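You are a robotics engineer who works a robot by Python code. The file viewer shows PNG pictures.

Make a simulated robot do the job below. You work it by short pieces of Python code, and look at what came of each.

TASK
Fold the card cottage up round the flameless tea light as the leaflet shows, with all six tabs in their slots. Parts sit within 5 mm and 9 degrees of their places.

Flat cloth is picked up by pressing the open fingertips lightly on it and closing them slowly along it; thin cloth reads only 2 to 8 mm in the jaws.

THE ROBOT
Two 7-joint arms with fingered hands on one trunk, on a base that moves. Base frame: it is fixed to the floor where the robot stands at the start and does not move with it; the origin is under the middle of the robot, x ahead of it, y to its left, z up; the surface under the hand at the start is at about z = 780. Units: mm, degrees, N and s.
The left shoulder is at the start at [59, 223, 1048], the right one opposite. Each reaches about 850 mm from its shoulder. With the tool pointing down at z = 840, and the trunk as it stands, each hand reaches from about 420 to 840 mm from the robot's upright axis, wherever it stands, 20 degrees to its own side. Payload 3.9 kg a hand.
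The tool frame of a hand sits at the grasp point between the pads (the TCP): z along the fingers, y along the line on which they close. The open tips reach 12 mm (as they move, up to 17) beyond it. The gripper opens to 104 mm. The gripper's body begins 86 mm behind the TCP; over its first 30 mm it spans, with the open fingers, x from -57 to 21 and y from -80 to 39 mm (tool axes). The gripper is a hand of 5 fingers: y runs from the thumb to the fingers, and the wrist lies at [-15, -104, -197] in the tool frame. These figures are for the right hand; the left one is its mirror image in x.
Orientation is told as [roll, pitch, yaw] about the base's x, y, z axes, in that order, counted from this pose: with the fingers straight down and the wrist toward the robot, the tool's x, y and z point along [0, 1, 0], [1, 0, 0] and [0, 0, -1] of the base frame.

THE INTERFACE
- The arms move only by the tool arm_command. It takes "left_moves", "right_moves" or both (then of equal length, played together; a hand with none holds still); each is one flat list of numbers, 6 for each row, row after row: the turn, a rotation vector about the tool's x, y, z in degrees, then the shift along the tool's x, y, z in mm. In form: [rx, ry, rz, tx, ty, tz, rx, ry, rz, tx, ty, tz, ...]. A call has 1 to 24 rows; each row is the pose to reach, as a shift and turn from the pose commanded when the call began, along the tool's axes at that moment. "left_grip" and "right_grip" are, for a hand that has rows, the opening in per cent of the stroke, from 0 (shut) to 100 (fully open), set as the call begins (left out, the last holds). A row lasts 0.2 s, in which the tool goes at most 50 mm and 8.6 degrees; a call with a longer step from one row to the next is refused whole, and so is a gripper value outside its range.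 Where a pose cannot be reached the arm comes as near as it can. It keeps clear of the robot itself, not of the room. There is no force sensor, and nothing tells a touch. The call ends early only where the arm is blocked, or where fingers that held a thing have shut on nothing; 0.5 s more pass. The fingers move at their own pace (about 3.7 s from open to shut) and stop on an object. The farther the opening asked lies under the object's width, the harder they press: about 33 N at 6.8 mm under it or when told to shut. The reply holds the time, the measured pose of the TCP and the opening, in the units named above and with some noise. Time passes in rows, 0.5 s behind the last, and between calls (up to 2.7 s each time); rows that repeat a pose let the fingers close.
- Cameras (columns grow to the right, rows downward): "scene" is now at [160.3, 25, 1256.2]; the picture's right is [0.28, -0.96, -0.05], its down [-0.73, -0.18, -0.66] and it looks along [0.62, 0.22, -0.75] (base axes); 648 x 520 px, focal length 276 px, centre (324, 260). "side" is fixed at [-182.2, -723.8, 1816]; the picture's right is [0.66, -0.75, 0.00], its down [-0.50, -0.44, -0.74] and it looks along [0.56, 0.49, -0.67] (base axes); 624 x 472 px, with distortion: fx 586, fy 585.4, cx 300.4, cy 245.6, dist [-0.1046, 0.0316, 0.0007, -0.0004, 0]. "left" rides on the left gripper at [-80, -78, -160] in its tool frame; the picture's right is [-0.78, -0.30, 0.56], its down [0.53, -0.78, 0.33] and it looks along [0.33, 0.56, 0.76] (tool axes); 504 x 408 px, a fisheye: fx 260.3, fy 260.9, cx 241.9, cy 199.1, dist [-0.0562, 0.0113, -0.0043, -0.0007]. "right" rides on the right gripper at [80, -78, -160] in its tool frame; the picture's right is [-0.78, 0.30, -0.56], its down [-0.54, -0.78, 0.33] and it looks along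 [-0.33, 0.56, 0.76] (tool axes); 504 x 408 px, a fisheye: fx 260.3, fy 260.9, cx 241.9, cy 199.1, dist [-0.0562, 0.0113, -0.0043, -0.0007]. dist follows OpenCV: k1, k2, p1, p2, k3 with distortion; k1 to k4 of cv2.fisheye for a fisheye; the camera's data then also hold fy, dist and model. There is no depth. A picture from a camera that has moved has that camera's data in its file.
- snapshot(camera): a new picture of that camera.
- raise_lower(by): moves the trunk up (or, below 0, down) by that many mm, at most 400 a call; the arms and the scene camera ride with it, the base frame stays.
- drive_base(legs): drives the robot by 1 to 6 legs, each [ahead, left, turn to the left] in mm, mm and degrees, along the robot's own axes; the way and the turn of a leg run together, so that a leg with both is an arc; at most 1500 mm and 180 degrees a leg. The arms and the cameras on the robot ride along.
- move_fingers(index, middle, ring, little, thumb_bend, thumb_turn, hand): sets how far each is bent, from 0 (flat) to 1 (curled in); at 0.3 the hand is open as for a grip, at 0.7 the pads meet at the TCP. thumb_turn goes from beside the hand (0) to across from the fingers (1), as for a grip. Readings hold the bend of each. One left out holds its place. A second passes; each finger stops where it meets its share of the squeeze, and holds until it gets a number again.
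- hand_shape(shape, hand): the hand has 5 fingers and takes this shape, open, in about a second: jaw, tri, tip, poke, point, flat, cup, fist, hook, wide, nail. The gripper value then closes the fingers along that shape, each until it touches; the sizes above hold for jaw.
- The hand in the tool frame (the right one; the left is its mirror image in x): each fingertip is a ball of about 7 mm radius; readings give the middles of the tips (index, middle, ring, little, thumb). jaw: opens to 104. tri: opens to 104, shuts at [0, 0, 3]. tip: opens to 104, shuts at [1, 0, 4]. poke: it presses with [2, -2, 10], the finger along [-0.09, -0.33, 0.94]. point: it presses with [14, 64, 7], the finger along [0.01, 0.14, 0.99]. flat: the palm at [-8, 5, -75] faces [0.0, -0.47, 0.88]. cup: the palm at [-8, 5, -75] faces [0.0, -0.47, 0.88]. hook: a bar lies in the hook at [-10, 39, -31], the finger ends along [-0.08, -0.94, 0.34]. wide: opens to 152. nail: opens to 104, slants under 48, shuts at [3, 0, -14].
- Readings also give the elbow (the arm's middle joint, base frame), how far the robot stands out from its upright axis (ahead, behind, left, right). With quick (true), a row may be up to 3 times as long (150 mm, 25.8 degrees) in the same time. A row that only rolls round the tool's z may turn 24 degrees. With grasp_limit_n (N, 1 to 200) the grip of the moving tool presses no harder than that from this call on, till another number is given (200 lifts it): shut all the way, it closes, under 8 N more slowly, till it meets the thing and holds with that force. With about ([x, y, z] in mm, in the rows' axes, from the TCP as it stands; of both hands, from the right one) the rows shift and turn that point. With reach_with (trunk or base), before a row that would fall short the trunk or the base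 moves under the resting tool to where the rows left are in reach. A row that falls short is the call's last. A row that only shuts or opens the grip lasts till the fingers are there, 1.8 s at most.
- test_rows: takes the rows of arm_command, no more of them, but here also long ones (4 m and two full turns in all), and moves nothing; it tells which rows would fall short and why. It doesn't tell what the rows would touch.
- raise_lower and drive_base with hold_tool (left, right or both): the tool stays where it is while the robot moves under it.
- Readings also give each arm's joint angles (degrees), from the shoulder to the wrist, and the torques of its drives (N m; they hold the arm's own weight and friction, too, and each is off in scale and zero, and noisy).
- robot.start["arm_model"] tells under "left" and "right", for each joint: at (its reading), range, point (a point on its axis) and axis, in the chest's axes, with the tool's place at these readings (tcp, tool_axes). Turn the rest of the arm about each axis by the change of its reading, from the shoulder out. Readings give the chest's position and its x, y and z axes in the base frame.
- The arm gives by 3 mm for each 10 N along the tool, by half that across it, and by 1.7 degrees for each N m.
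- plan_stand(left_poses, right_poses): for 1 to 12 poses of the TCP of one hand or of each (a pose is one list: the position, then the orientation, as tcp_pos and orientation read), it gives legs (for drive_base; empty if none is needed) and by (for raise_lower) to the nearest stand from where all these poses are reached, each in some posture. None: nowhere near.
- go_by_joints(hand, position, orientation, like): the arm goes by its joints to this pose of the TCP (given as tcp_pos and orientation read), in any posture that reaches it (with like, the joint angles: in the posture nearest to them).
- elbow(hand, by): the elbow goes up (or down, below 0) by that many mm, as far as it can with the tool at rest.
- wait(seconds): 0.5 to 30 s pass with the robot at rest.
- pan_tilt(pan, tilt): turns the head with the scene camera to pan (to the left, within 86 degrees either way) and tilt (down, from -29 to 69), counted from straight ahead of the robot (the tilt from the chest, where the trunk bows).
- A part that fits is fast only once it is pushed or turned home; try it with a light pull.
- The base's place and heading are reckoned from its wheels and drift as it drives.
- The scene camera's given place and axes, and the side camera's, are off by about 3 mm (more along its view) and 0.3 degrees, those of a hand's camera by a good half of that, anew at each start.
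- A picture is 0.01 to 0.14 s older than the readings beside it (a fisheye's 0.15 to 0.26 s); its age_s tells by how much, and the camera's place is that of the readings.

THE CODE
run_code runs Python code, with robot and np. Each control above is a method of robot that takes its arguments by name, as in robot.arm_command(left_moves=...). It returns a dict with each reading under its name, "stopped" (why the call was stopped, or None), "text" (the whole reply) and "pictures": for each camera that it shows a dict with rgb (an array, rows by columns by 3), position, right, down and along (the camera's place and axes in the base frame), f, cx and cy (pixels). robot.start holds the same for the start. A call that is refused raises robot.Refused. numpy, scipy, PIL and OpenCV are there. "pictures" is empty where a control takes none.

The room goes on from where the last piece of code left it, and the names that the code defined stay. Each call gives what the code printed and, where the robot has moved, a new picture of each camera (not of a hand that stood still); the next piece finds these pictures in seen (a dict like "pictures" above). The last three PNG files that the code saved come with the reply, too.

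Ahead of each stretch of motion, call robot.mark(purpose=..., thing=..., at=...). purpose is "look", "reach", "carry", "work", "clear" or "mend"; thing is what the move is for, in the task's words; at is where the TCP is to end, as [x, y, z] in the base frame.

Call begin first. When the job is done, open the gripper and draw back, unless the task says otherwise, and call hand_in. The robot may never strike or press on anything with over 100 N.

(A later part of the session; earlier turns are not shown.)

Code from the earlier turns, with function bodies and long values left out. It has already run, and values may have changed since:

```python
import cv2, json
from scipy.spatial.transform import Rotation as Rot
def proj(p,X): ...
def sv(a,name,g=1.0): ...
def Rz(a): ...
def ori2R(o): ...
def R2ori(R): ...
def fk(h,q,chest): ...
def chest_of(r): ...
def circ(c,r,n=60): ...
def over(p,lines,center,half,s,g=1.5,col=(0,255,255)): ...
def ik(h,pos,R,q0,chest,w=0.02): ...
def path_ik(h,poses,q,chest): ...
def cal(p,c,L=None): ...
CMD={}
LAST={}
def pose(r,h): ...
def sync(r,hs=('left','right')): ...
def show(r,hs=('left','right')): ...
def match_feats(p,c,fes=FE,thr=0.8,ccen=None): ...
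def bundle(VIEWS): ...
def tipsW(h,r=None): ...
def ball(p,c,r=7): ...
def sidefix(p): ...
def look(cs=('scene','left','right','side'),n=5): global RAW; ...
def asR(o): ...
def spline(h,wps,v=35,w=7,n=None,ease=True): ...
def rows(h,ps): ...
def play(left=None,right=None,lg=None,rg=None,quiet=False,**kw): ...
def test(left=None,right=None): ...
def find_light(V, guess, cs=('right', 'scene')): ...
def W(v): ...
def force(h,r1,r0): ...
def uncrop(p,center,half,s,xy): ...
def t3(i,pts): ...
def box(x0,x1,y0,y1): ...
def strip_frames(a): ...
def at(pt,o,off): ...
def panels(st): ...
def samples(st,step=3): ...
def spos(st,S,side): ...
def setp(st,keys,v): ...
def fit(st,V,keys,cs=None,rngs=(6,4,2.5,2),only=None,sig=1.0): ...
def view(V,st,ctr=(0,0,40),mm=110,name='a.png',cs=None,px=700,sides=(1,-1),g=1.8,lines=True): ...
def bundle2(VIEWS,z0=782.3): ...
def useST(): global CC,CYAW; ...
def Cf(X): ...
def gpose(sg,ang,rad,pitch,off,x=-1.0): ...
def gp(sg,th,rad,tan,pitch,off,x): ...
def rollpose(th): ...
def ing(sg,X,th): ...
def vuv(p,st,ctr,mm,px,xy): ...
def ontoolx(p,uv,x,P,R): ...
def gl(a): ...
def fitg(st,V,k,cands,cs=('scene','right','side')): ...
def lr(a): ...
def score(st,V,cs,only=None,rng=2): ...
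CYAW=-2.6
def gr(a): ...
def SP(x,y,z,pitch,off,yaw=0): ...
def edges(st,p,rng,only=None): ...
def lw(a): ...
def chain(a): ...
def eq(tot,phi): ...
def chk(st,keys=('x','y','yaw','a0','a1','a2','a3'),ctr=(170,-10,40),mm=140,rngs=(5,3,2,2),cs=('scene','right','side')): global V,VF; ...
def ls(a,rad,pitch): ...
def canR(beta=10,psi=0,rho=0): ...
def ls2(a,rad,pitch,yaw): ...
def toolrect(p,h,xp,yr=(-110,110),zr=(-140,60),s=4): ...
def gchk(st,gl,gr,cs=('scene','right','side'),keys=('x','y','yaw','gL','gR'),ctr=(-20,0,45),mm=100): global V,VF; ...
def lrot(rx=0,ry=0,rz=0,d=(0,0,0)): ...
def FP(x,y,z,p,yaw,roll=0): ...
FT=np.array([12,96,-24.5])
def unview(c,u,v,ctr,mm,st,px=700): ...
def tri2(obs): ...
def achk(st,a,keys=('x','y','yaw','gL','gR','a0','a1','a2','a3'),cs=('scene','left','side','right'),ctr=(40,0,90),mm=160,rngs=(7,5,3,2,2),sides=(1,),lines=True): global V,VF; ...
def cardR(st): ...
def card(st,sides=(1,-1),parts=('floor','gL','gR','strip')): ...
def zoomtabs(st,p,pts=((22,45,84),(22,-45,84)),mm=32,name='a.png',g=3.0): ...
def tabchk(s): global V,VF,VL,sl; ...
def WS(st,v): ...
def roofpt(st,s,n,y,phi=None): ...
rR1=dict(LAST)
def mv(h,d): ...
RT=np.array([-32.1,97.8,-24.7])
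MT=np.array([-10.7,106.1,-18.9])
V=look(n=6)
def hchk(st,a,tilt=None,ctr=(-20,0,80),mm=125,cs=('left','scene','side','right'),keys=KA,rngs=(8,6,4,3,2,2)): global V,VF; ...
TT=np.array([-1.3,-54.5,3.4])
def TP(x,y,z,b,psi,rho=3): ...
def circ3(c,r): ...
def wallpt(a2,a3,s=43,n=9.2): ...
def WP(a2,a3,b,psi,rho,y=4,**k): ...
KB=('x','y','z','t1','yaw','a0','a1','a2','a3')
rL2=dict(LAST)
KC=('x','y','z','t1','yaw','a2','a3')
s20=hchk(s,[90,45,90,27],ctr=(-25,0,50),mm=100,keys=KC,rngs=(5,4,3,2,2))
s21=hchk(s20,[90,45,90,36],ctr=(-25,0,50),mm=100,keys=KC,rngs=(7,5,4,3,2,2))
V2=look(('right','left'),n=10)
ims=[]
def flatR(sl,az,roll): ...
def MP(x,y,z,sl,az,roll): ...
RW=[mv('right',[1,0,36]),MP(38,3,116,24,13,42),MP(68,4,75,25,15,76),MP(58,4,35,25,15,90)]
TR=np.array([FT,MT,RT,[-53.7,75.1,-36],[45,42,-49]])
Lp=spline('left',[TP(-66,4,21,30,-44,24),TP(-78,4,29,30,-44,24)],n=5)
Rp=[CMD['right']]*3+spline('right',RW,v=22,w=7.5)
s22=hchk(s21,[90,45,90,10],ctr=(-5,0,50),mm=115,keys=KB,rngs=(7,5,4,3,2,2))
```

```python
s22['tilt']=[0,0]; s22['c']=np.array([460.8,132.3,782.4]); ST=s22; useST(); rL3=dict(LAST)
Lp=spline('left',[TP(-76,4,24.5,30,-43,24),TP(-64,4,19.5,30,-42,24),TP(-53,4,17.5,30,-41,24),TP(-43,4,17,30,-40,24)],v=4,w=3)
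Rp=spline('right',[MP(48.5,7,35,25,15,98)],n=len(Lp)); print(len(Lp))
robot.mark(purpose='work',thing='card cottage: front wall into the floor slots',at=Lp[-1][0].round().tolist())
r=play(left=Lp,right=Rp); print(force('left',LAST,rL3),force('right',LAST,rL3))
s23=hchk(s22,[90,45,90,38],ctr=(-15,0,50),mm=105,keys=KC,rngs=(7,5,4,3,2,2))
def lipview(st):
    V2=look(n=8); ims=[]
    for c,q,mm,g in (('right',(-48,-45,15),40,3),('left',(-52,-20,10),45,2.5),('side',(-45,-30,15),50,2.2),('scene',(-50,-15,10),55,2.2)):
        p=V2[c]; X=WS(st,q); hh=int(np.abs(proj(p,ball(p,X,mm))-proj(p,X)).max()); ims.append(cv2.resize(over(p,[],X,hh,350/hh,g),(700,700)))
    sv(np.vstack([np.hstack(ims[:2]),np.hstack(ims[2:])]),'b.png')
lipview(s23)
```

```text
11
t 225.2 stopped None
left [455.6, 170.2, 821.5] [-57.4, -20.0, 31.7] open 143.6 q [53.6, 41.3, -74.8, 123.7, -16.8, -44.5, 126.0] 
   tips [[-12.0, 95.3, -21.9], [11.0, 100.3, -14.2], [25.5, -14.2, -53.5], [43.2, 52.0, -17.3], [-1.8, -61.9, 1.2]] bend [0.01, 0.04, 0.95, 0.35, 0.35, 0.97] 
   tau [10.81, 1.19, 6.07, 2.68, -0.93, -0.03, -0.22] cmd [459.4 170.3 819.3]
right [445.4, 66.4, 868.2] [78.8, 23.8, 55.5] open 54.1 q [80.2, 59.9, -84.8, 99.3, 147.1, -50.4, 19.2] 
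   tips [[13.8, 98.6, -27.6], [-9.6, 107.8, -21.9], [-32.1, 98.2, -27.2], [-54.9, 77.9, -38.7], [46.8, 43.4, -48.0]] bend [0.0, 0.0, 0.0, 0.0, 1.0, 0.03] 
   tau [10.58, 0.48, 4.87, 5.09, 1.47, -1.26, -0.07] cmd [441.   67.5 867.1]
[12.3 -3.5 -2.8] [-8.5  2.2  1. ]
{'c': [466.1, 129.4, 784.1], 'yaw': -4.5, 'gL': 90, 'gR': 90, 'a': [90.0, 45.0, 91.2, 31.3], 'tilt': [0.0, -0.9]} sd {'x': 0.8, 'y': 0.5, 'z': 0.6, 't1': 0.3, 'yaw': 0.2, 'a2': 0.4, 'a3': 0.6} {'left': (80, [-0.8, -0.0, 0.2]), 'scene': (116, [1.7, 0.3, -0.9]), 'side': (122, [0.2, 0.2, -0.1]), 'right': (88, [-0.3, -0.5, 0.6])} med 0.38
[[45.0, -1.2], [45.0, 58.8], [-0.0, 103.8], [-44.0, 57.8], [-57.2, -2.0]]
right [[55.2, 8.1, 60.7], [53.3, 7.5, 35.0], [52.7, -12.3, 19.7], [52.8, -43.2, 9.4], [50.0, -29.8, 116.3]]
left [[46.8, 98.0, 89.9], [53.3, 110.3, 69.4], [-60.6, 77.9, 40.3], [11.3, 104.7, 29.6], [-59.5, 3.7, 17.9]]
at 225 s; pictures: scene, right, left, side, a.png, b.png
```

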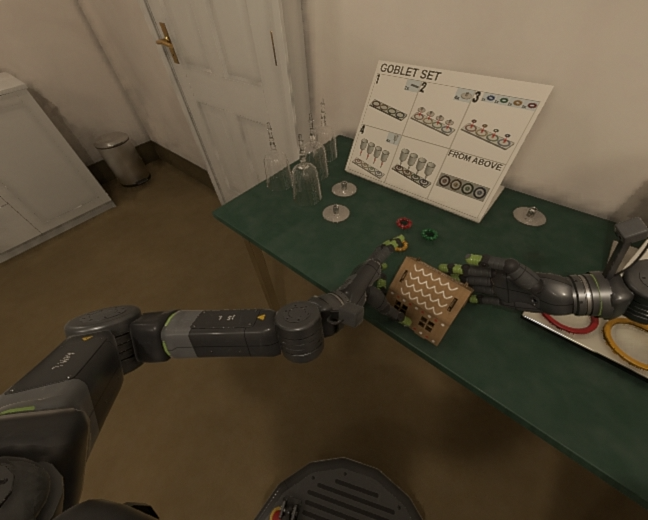

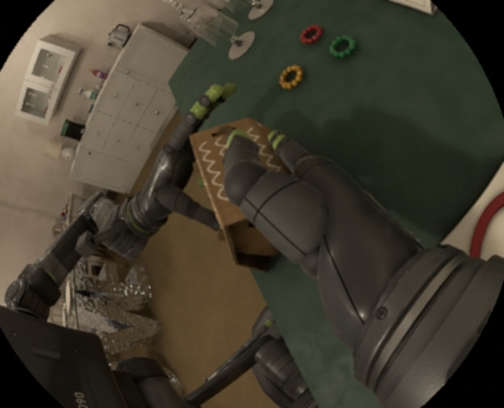

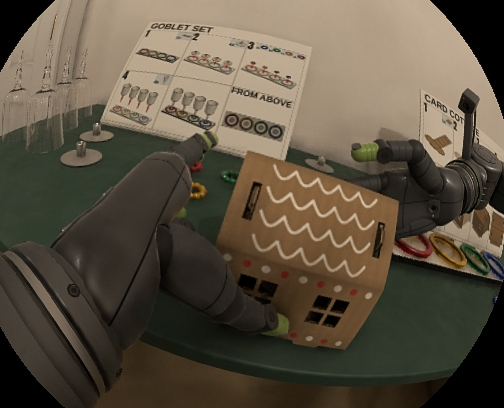

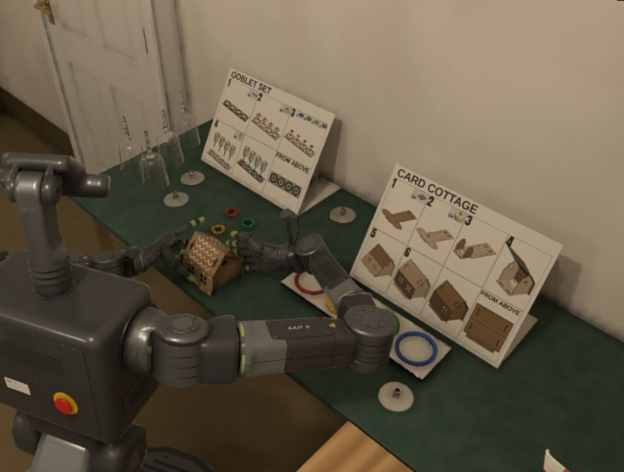

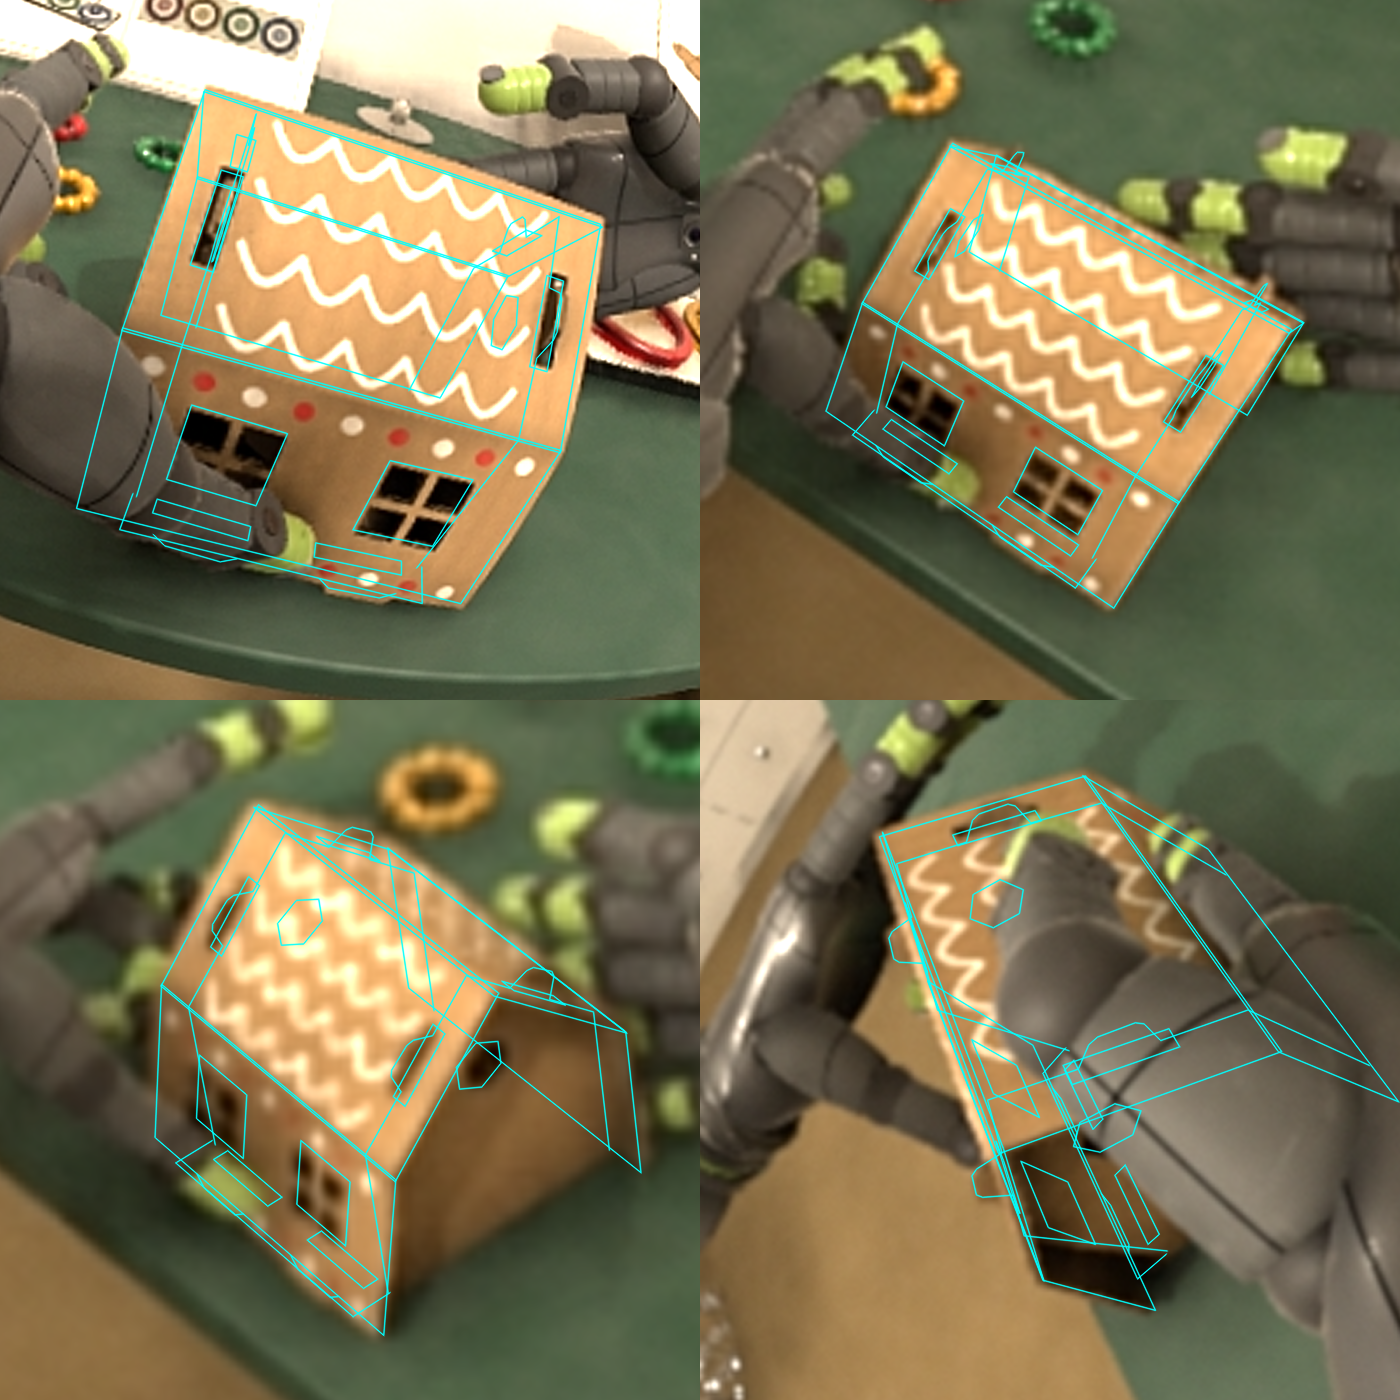

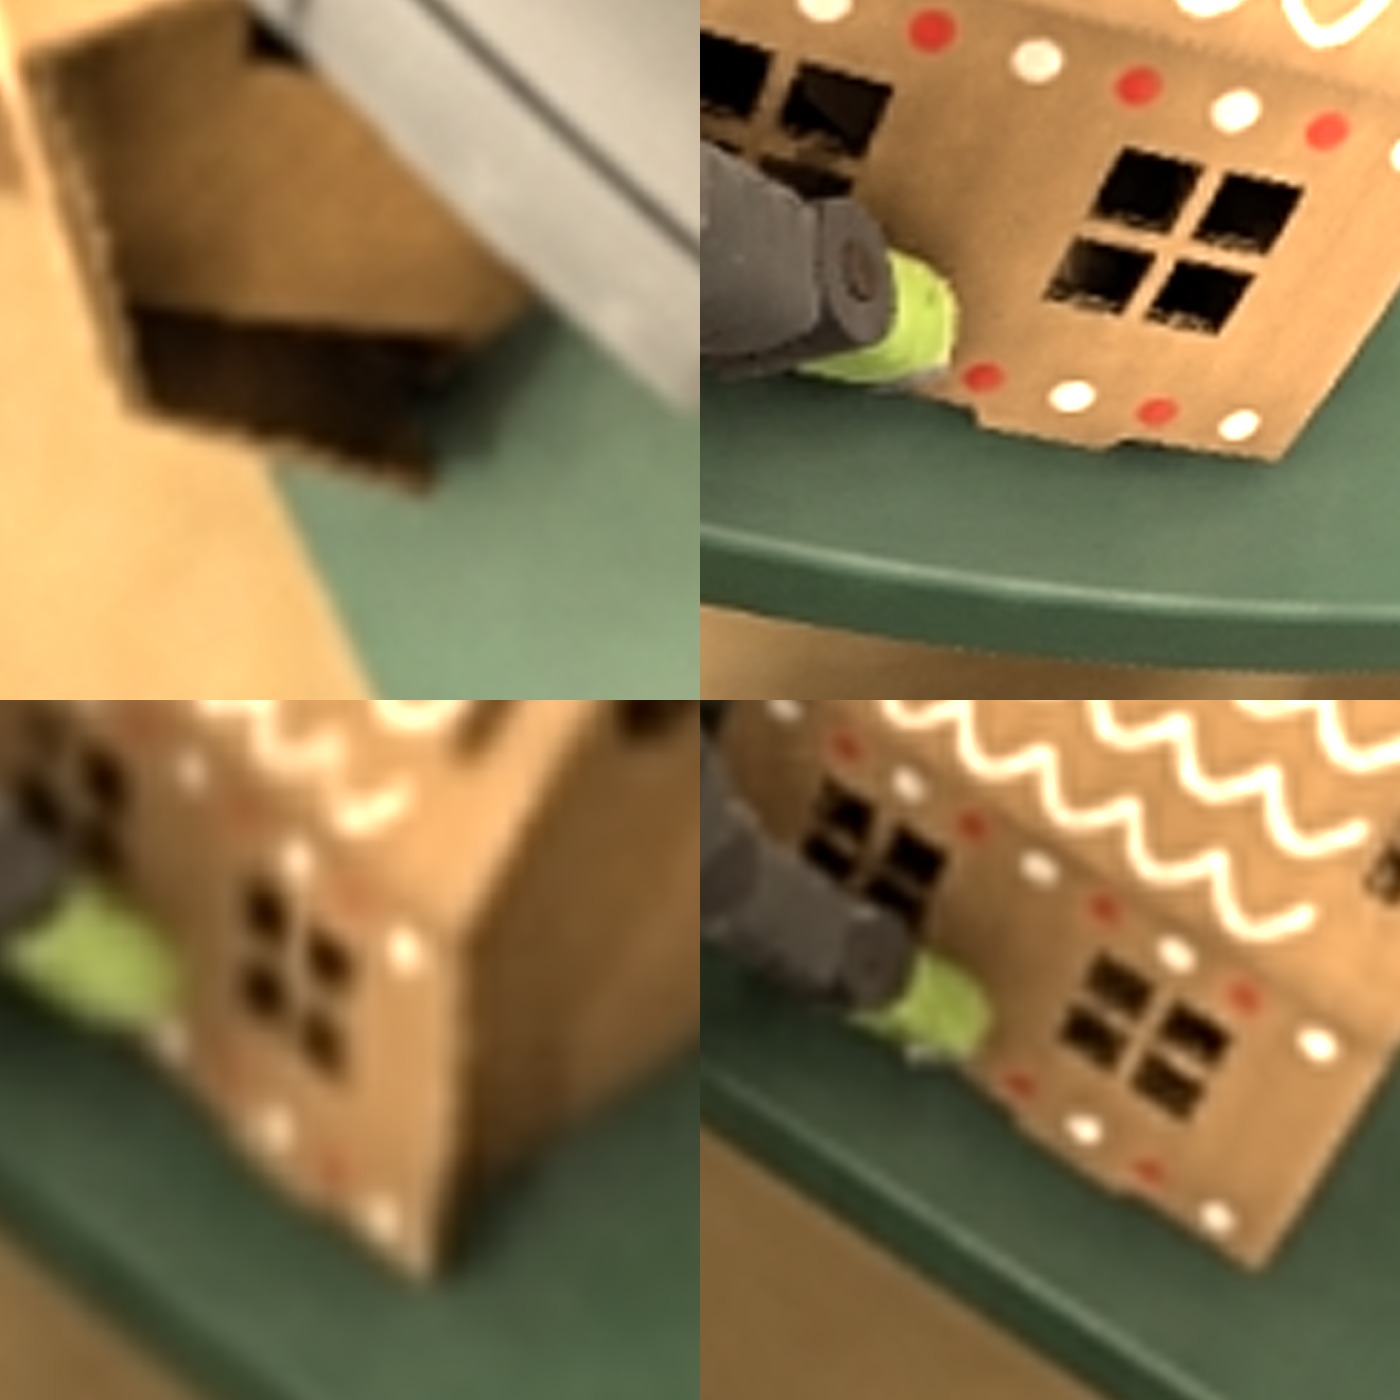

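```python
Lp=spline('left',[mv('left',[8,1.5,0.5])],n=6); Rp=spline('right',[mv('right',[-5,0,-1.5])],n=6)
robot.mark(purpose='work',thing='card cottage: front wall into the floor slots',at=Lp[-1][0].round().tolist())
r=play(left=Lp,right=Rp); print(force('left',LAST,rL3),force('right',LAST,rL3))
s24=hchk(s23,[90,45,91,34],ctr=(-15,0,50),mm=105,keys=KC,rngs=(7,5,4,3,2,2))
lipview(s24)
```

```text
t 226.9 stopped None
left [462.7, 171.0, 822.1] [-57.3, -20.0, 31.2] open 145.6 q [54.5, 40.8, -74.7, 122.1, -15.4, -43.3, 125.6] 
   tips [[-12.0, 95.3, -21.9], [11.0, 100.3, -14.2], [25.5, -14.2, -53.5], [43.2, 52.0, -17.3], [-2.0, -64.4, 0.5]] bend [0.01, 0.04, 0.95, 0.35, 0.34, 0.96] 
   tau [11.31, 0.81, 6.9, 1.55, -1.21, -0.5, -0.25] cmd [467.5 171.  819.8]
right [442.9, 67.3, 867.6] [78.3, 23.3, 54.8] open 53.3 q [80.0, 60.5, -84.8, 100.5, 146.5, -49.0, 19.3] 
   tips [[11.8, 101.2, -31.1], [-10.3, 112.5, -26.8], [-33.5, 103.1, -31.1], [-57.2, 79.5, -41.8], [42.5, 43.3, -49.2]] bend [0.0, 0.0, 0.0, 0.0, 1.0, 0.07] 
   tau [9.01, -0.47, 3.61, 7.26, 1.61, -2.47, 0.11] cmd [436.1  67.9 865.6]
[17.3 -3.4 -3.3] [-14.    1.    0.9]
{'c': [473.9, 129.4, 782.9], 'yaw': -4.8, 'gL': 90, 'gR': 90, 'a': [90.0, 45.0, 90.7, 30.3], 'tilt': [0.0, -0.8]} sd {'x': 0.8, 'y': 0.5, 'z': 0.6, 't1': 0.3, 'yaw': 0.1, 'a2': 0.4, 'a3': 0.6} {'left': (68, [-0.4, 0.3, -0.4]), 'scene': (89, [1.8, 0.2, -0.0]), 'side': (115, [0.3, 0.0, 0.1]), 'right': (82, [-0.8, -0.6, 0.3])} med 0.28
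[[45.0, -1.2], [45.0, 58.8], [-0.0, 103.8], [-44.4, 58.2], [-59.2, -1.3]]
right [[50.0, 7.6, 60.4], [50.6, 8.8, 35.2], [49.3, -10.6, 18.9], [47.2, -44.3, 8.9], [40.5, -32.5, 114.4]]
left [[46.0, 98.5, 91.8], [52.5, 110.8, 71.3], [-61.5, 78.8, 42.2], [10.5, 105.4, 31.5], [-62.9, 3.5, 19.4]]
at 227 s; pictures: scene, left, side, a.png, b.png
```

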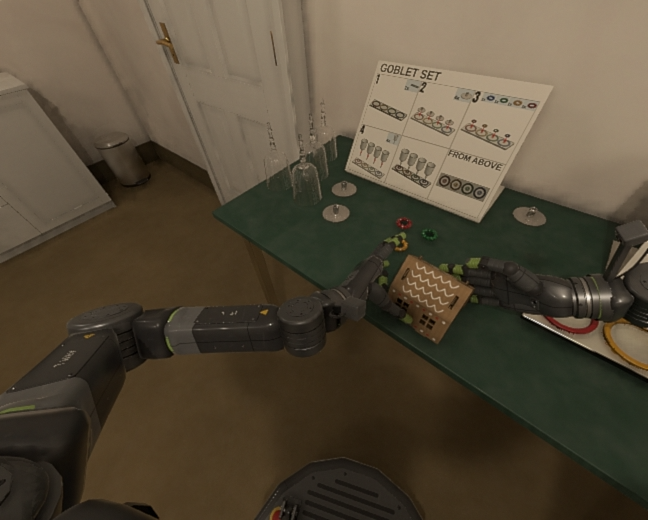

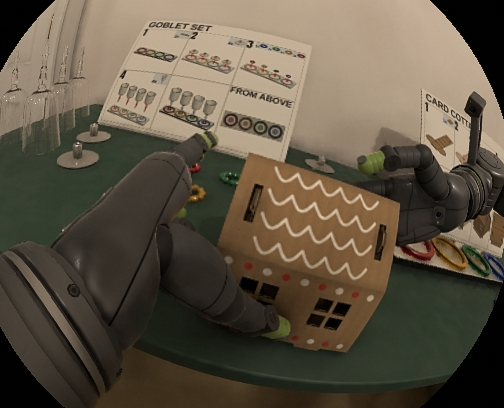

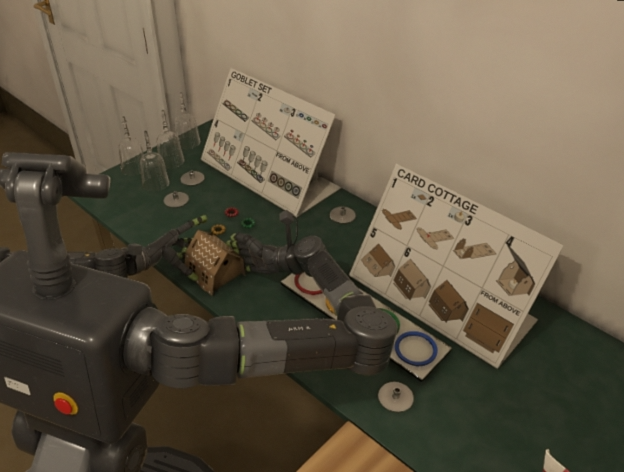

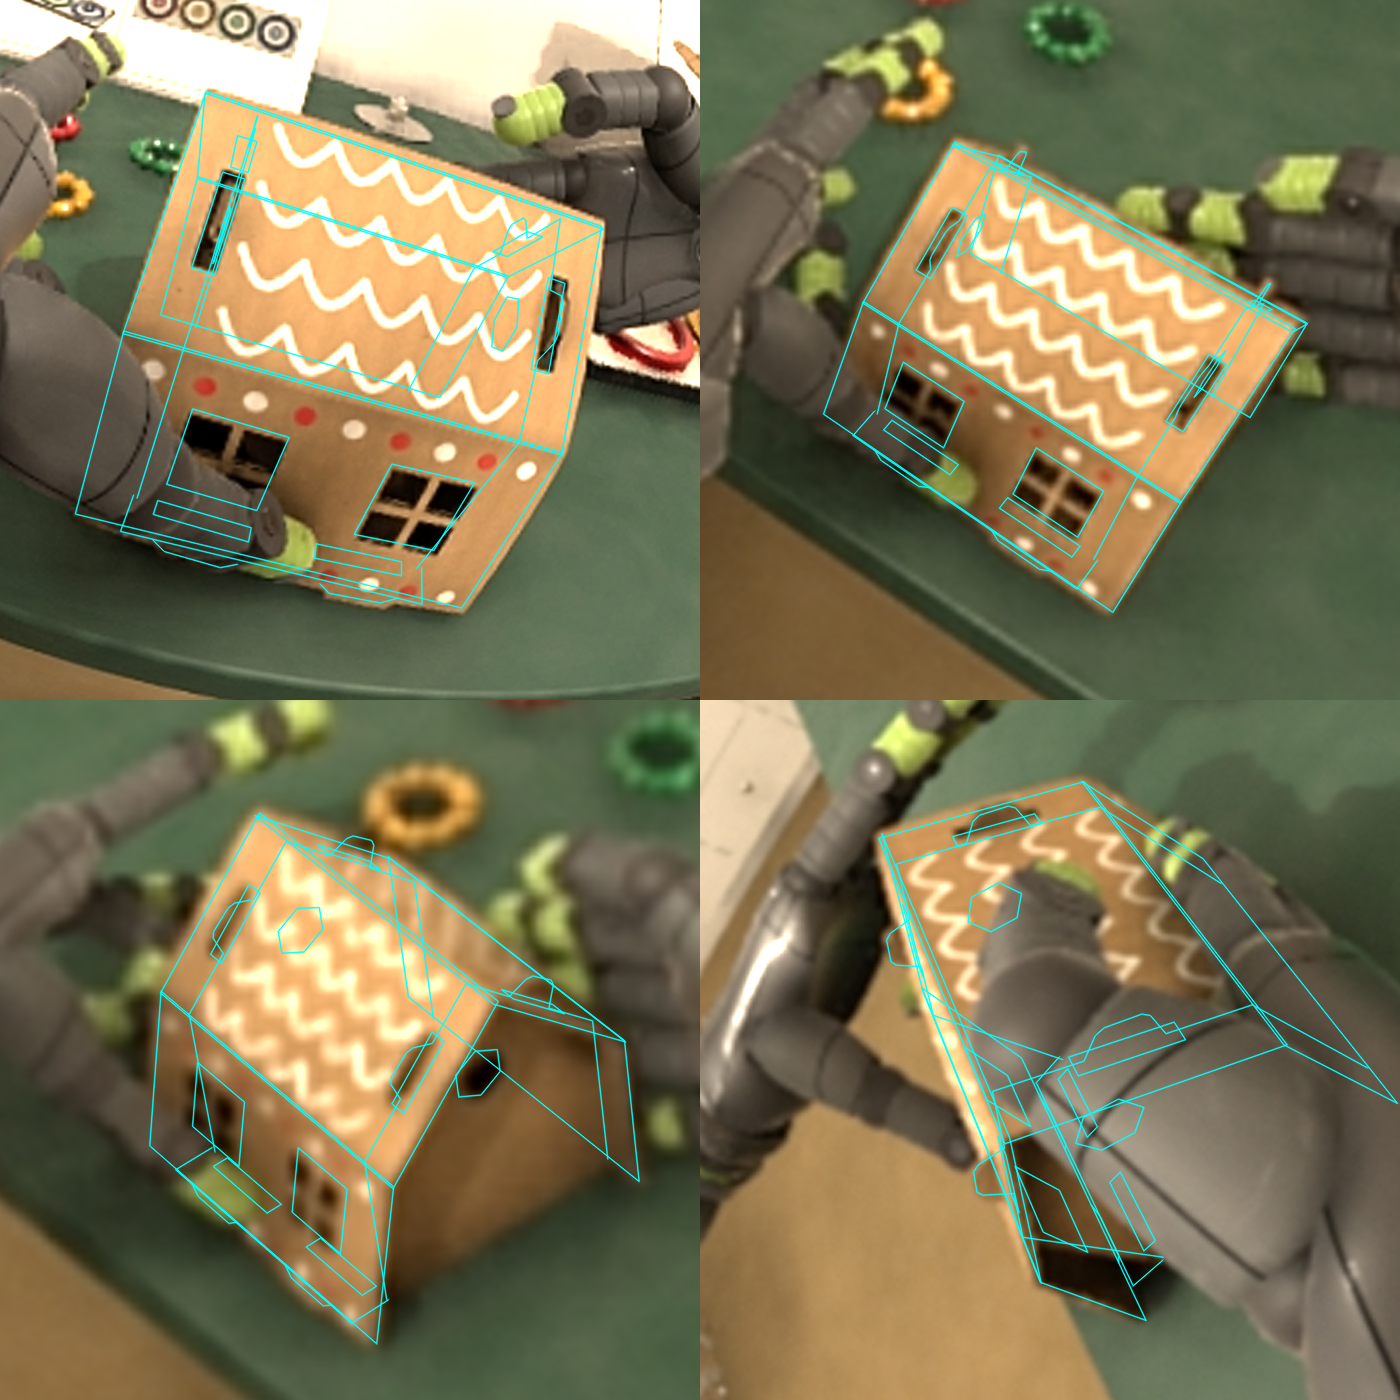

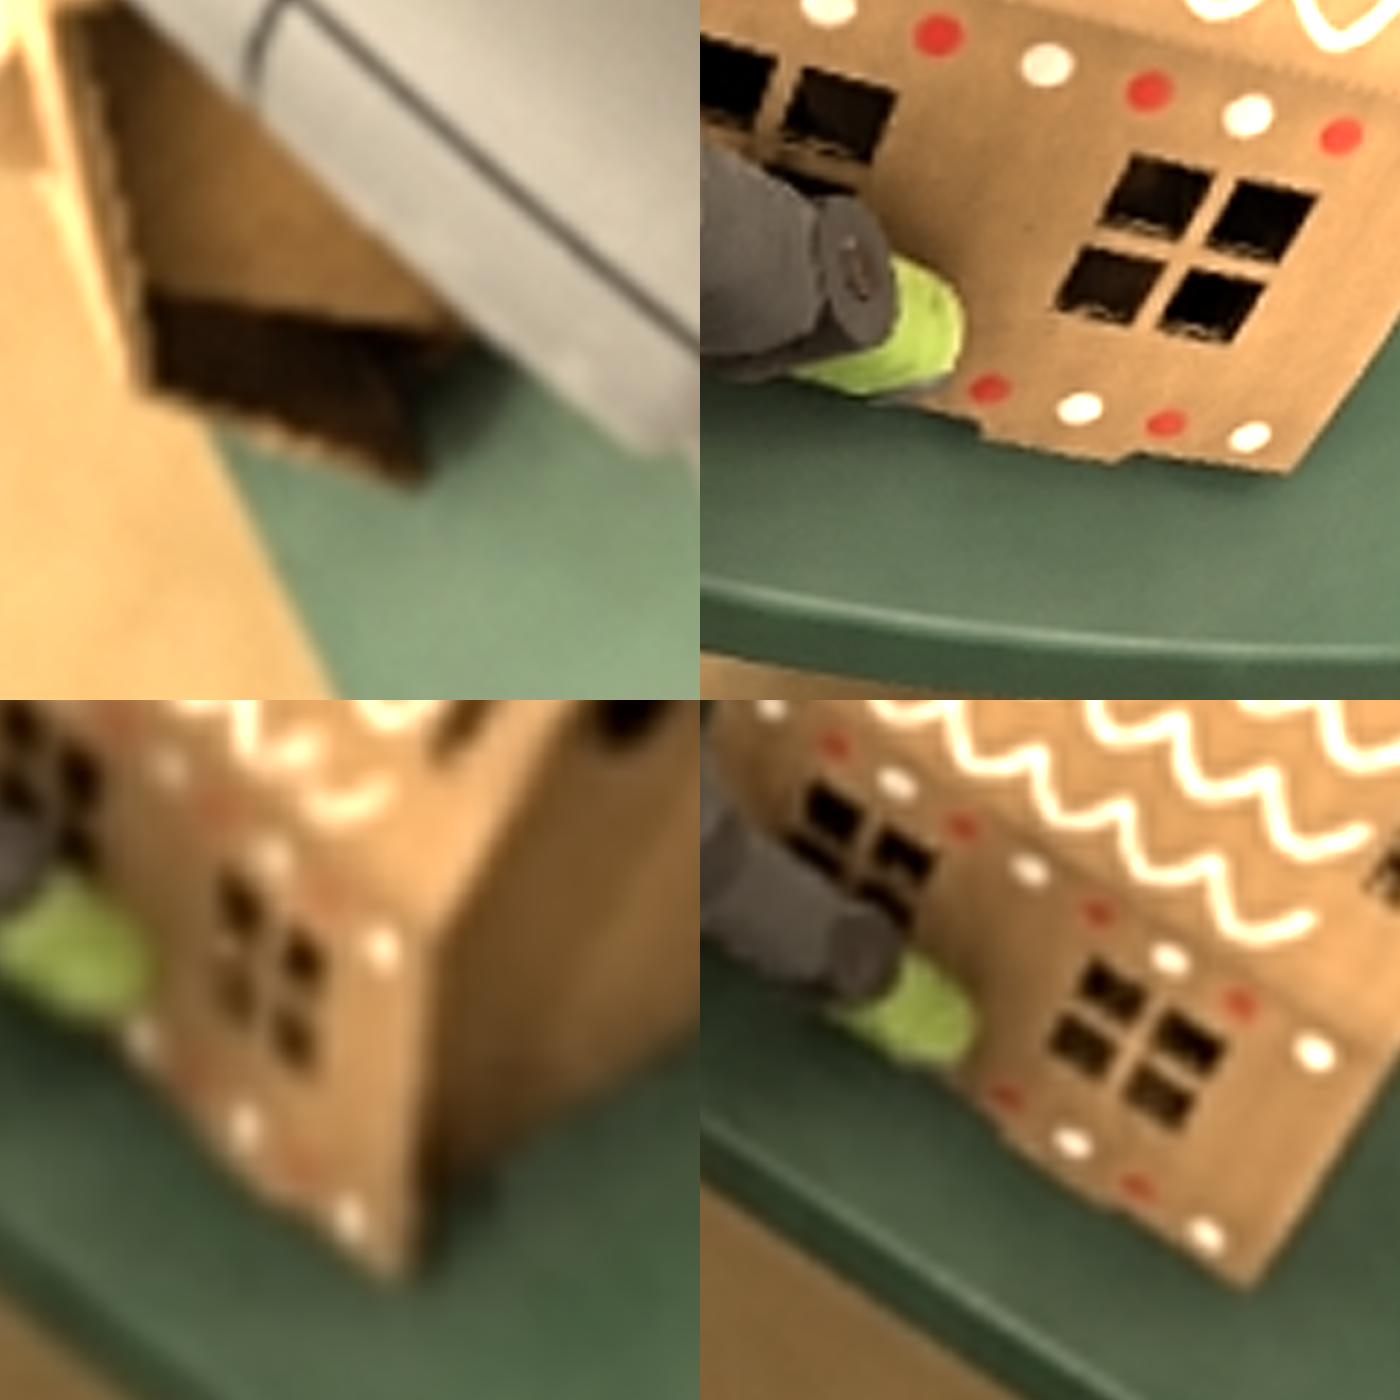

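```python
s24['tilt']=[0,0]; s24['c']=np.array([471.5,129.4,782.4]); ST=s24; useST()
print(Cf(CMD['left'][0]+CMD['left'][1]@TT).round(1),Cf(CMD['right'][0]+CMD['right'][1]@MT).round(1))
OR=[20,-16,CYAW+100]
LW=[TP(-68,6,19,30,-41,24),TP(-90,10,27,30,-45,23),TP(-88,72,22,29,-70,20),TP(-60,78,13,28,-78,18)]
LW2=[TP(-57,42,10.5,28,-78,18),TP(-62,40,35,28,-78,18)]
RW=[MP(58,9,35,25,15,96),MP(68,10,75,25,15,76),MP(40,18,122,24,13,45),at(W([-4,22,122]),OR,MT)]
test(left=spline('left',LW+LW2)); test(right=spline('right',RW))
for p,R in LW+LW2: print([Cf(p+R@t).round().tolist() for t in list(np.array(LAST['left_fingertips']))[:4]+[TT,np.array([0,-50,-18]),np.array([25,0,-40]),np.array([58,0,-92]),np.array([15,-104,-197])]])
```

```text
[-45.9   7.8  17.5] [32.6  8.6 33.5]
every row is in reach
left fingertips at the last pose, as now bent (base frame): [[551.0, 188.0, 880.0], [563.0, 192.0, 859.0], [452.0, 236.0, 834.0], [525.0, 211.0, 820.0], [403.0, 177.0, 818.0]]
every row is in reach
right fingertips at the last pose, as now bent (base frame): [[453.0, 140.0, 922.0], [471.0, 155.0, 914.0], [496.0, 150.0, 907.0], [523.0, 130.0, 904.0], [437.0, 75.0, 932.0]]
[[29.0, 97.0, 93.0], [36.0, 110.0, 73.0], [-77.0, 77.0, 40.0], [-5.0, 104.0, 32.0], [-68.0, 6.0, 19.0], [-79.0, 21.0, 30.0], [-57.0, 77.0, 39.0], [-94.0, 126.0, 39.0], [-238.0, 102.0, 89.0]]
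[[13.0, 96.0, 99.0], [21.0, 108.0, 78.0], [-94.0, 82.0, 48.0], [-21.0, 104.0, 38.0], [-90.0, 10.0, 27.0], [-100.0, 26.0, 38.0], [-75.0, 80.0, 46.0], [-108.0, 132.0, 46.0], [-253.0, 117.0, 97.0]]
[[43.0, 112.0, 88.0], [54.0, 119.0, 67.0], [-63.0, 140.0, 40.0], [13.0, 131.0, 27.0], [-88.0, 72.0, 22.0], [-90.0, 91.0, 33.0], [-45.0, 131.0, 38.0], [-56.0, 192.0, 36.0], [-192.0, 237.0, 91.0]]
[[77.0, 103.0, 75.0], [88.0, 108.0, 53.0], [-26.0, 143.0, 28.0], [48.0, 124.0, 14.0], [-60.0, 78.0, 13.0], [-59.0, 97.0, 23.0], [-10.0, 132.0, 26.0], [-13.0, 193.0, 23.0], [-141.0, 256.0, 80.0]]
[[80.0, 67.0, 72.0], [91.0, 72.0, 51.0], [-23.0, 107.0, 26.0], [51.0, 88.0, 12.0], [-57.0, 42.0, 10.0], [-56.0, 61.0, 21.0], [-7.0, 96.0, 24.0], [-10.0, 157.0, 20.0], [-138.0, 220.0, 77.0]]
[[75.0, 65.0, 97.0], [86.0, 70.0, 75.0], [-28.0, 105.0, 50.0], [46.0, 86.0, 36.0], [-62.0, 40.0, 35.0], [-61.0, 59.0, 45.0], [-12.0, 94.0, 48.0], [-15.0, 155.0, 45.0], [-143.0, 218.0, 102.0]]
at 227 s; pictures: scene, side
```

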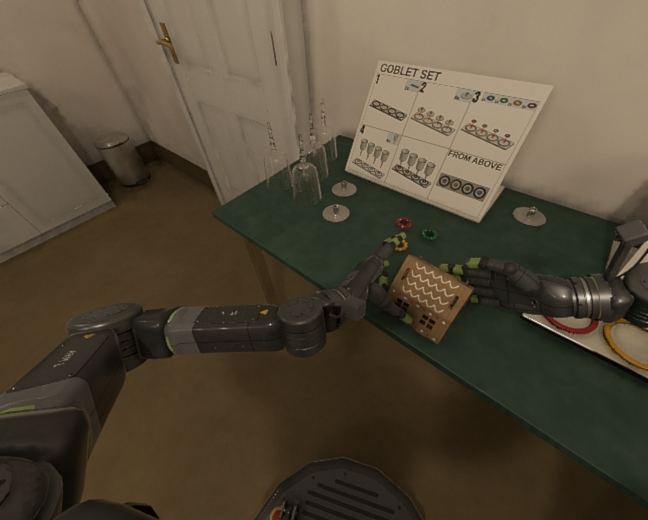

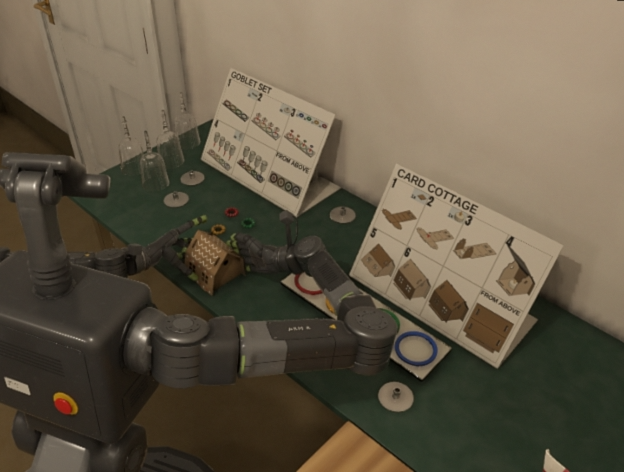

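```python
def chainp(h,parts):
    c0=CMD[h]; out=[]
    for wps,kw in parts:
        out+=spline(h,wps,**kw); CMD[h]=out[-1]
    CMD[h]=c0; return out
Lp=chainp('left',[(LW[:2],dict(n=6)),(LW[2:],dict(n=12))])
Rp=chainp('right',[(RW[:1],dict(n=6)),(RW[1:],dict(n=13))])
print(len(Lp),len(Rp))
robot.mark(purpose='mend',thing='card cottage: front roof, to free the wall tabs',at=Lp[-1][0].round().tolist())
r=play(left=Lp,right=Rp); rL4=dict(LAST)
s25=hchk(s24,[90,45,90.5,14],ctr=(-15,15,50),mm=120,keys=KC,rngs=(8,6,4,3,2,2))
view(V,s25,(-40,40,25),70,name='b.png',lines=False,g=2.6)
```

```text
18 21
t 231.6 stopped None
left [469.5, 214.9, 811.9] [-60.8, -15.9, -1.3] open 135.8 q [79.0, 46.2, -94.3, 95.1, -0.6, 17.8, 128.4] 
   tips [[-12.0, 95.3, -21.9], [11.0, 100.3, -14.2], [25.5, -14.2, -53.5], [43.2, 52.0, -17.3], [-0.9, -54.5, 2.8]] bend [0.01, 0.04, 0.95, 0.35, 0.36, 0.97] 
   tau [13.3, 2.38, 7.5, 2.5, 0.26, 0.46, -0.13] cmd [470.6 214.4 810.8]
right [461.4, 52.3, 864.0] [20.2, -16.0, 95.0] open 52.6 q [79.3, 56.9, -70.0, 102.2, 126.0, -60.0, -36.5] 
   tips [[12.7, 96.2, -25.0], [-11.4, 103.9, -16.4], [-33.2, 101.1, -28.2], [-54.9, 77.1, -36.6], [46.9, 42.8, -48.1]] bend [0.0, 0.01, 0.0, 0.0, 1.0, 0.03] 
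   tau [12.34, 3.66, 5.72, 1.35, 0.95, 0.39, 0.06] cmd [461.8  52.5 861.6]
{'c': [468.7, 130.2, 783.2], 'yaw': -6.3, 'gL': 90, 'gR': 90, 'a': [90.0, 45.0, 90.0, 14.8], 'tilt': [0.0, -0.9]} sd {'x': 0.6, 'y': 0.8, 'z': 0.6, 't1': 0.2, 'yaw': 0.1, 'a2': 0.2, 'a3': 0.4} {'left': (147, [-0.5, -1.1, 0.4]), 'scene': (102, [0.4, -0.1, -0.0]), 'side': (129, [0.0, 0.1, 0.1]), 'right': (117, [0.0, 1.4, -0.4])} med 0.3
[[45.0, -1.2], [45.0, 58.8], [-0.0, 103.8], [-45.0, 58.8], [-75.8, 5.8]]
right [[-16.4, 4.3, 134.3], [0.3, 19.8, 120.4], [25.2, 21.1, 122.7], [52.4, 2.9, 116.0], [-27.9, -59.8, 152.0]]
left [[77.1, 105.0, 73.9], [87.6, 110.5, 52.1], [-27.9, 141.9, 28.9], [46.4, 125.4, 14.0], [-60.1, 76.9, 14.2]]
at 232 s; pictures: scene, right, left, side, a.png, b.png
```

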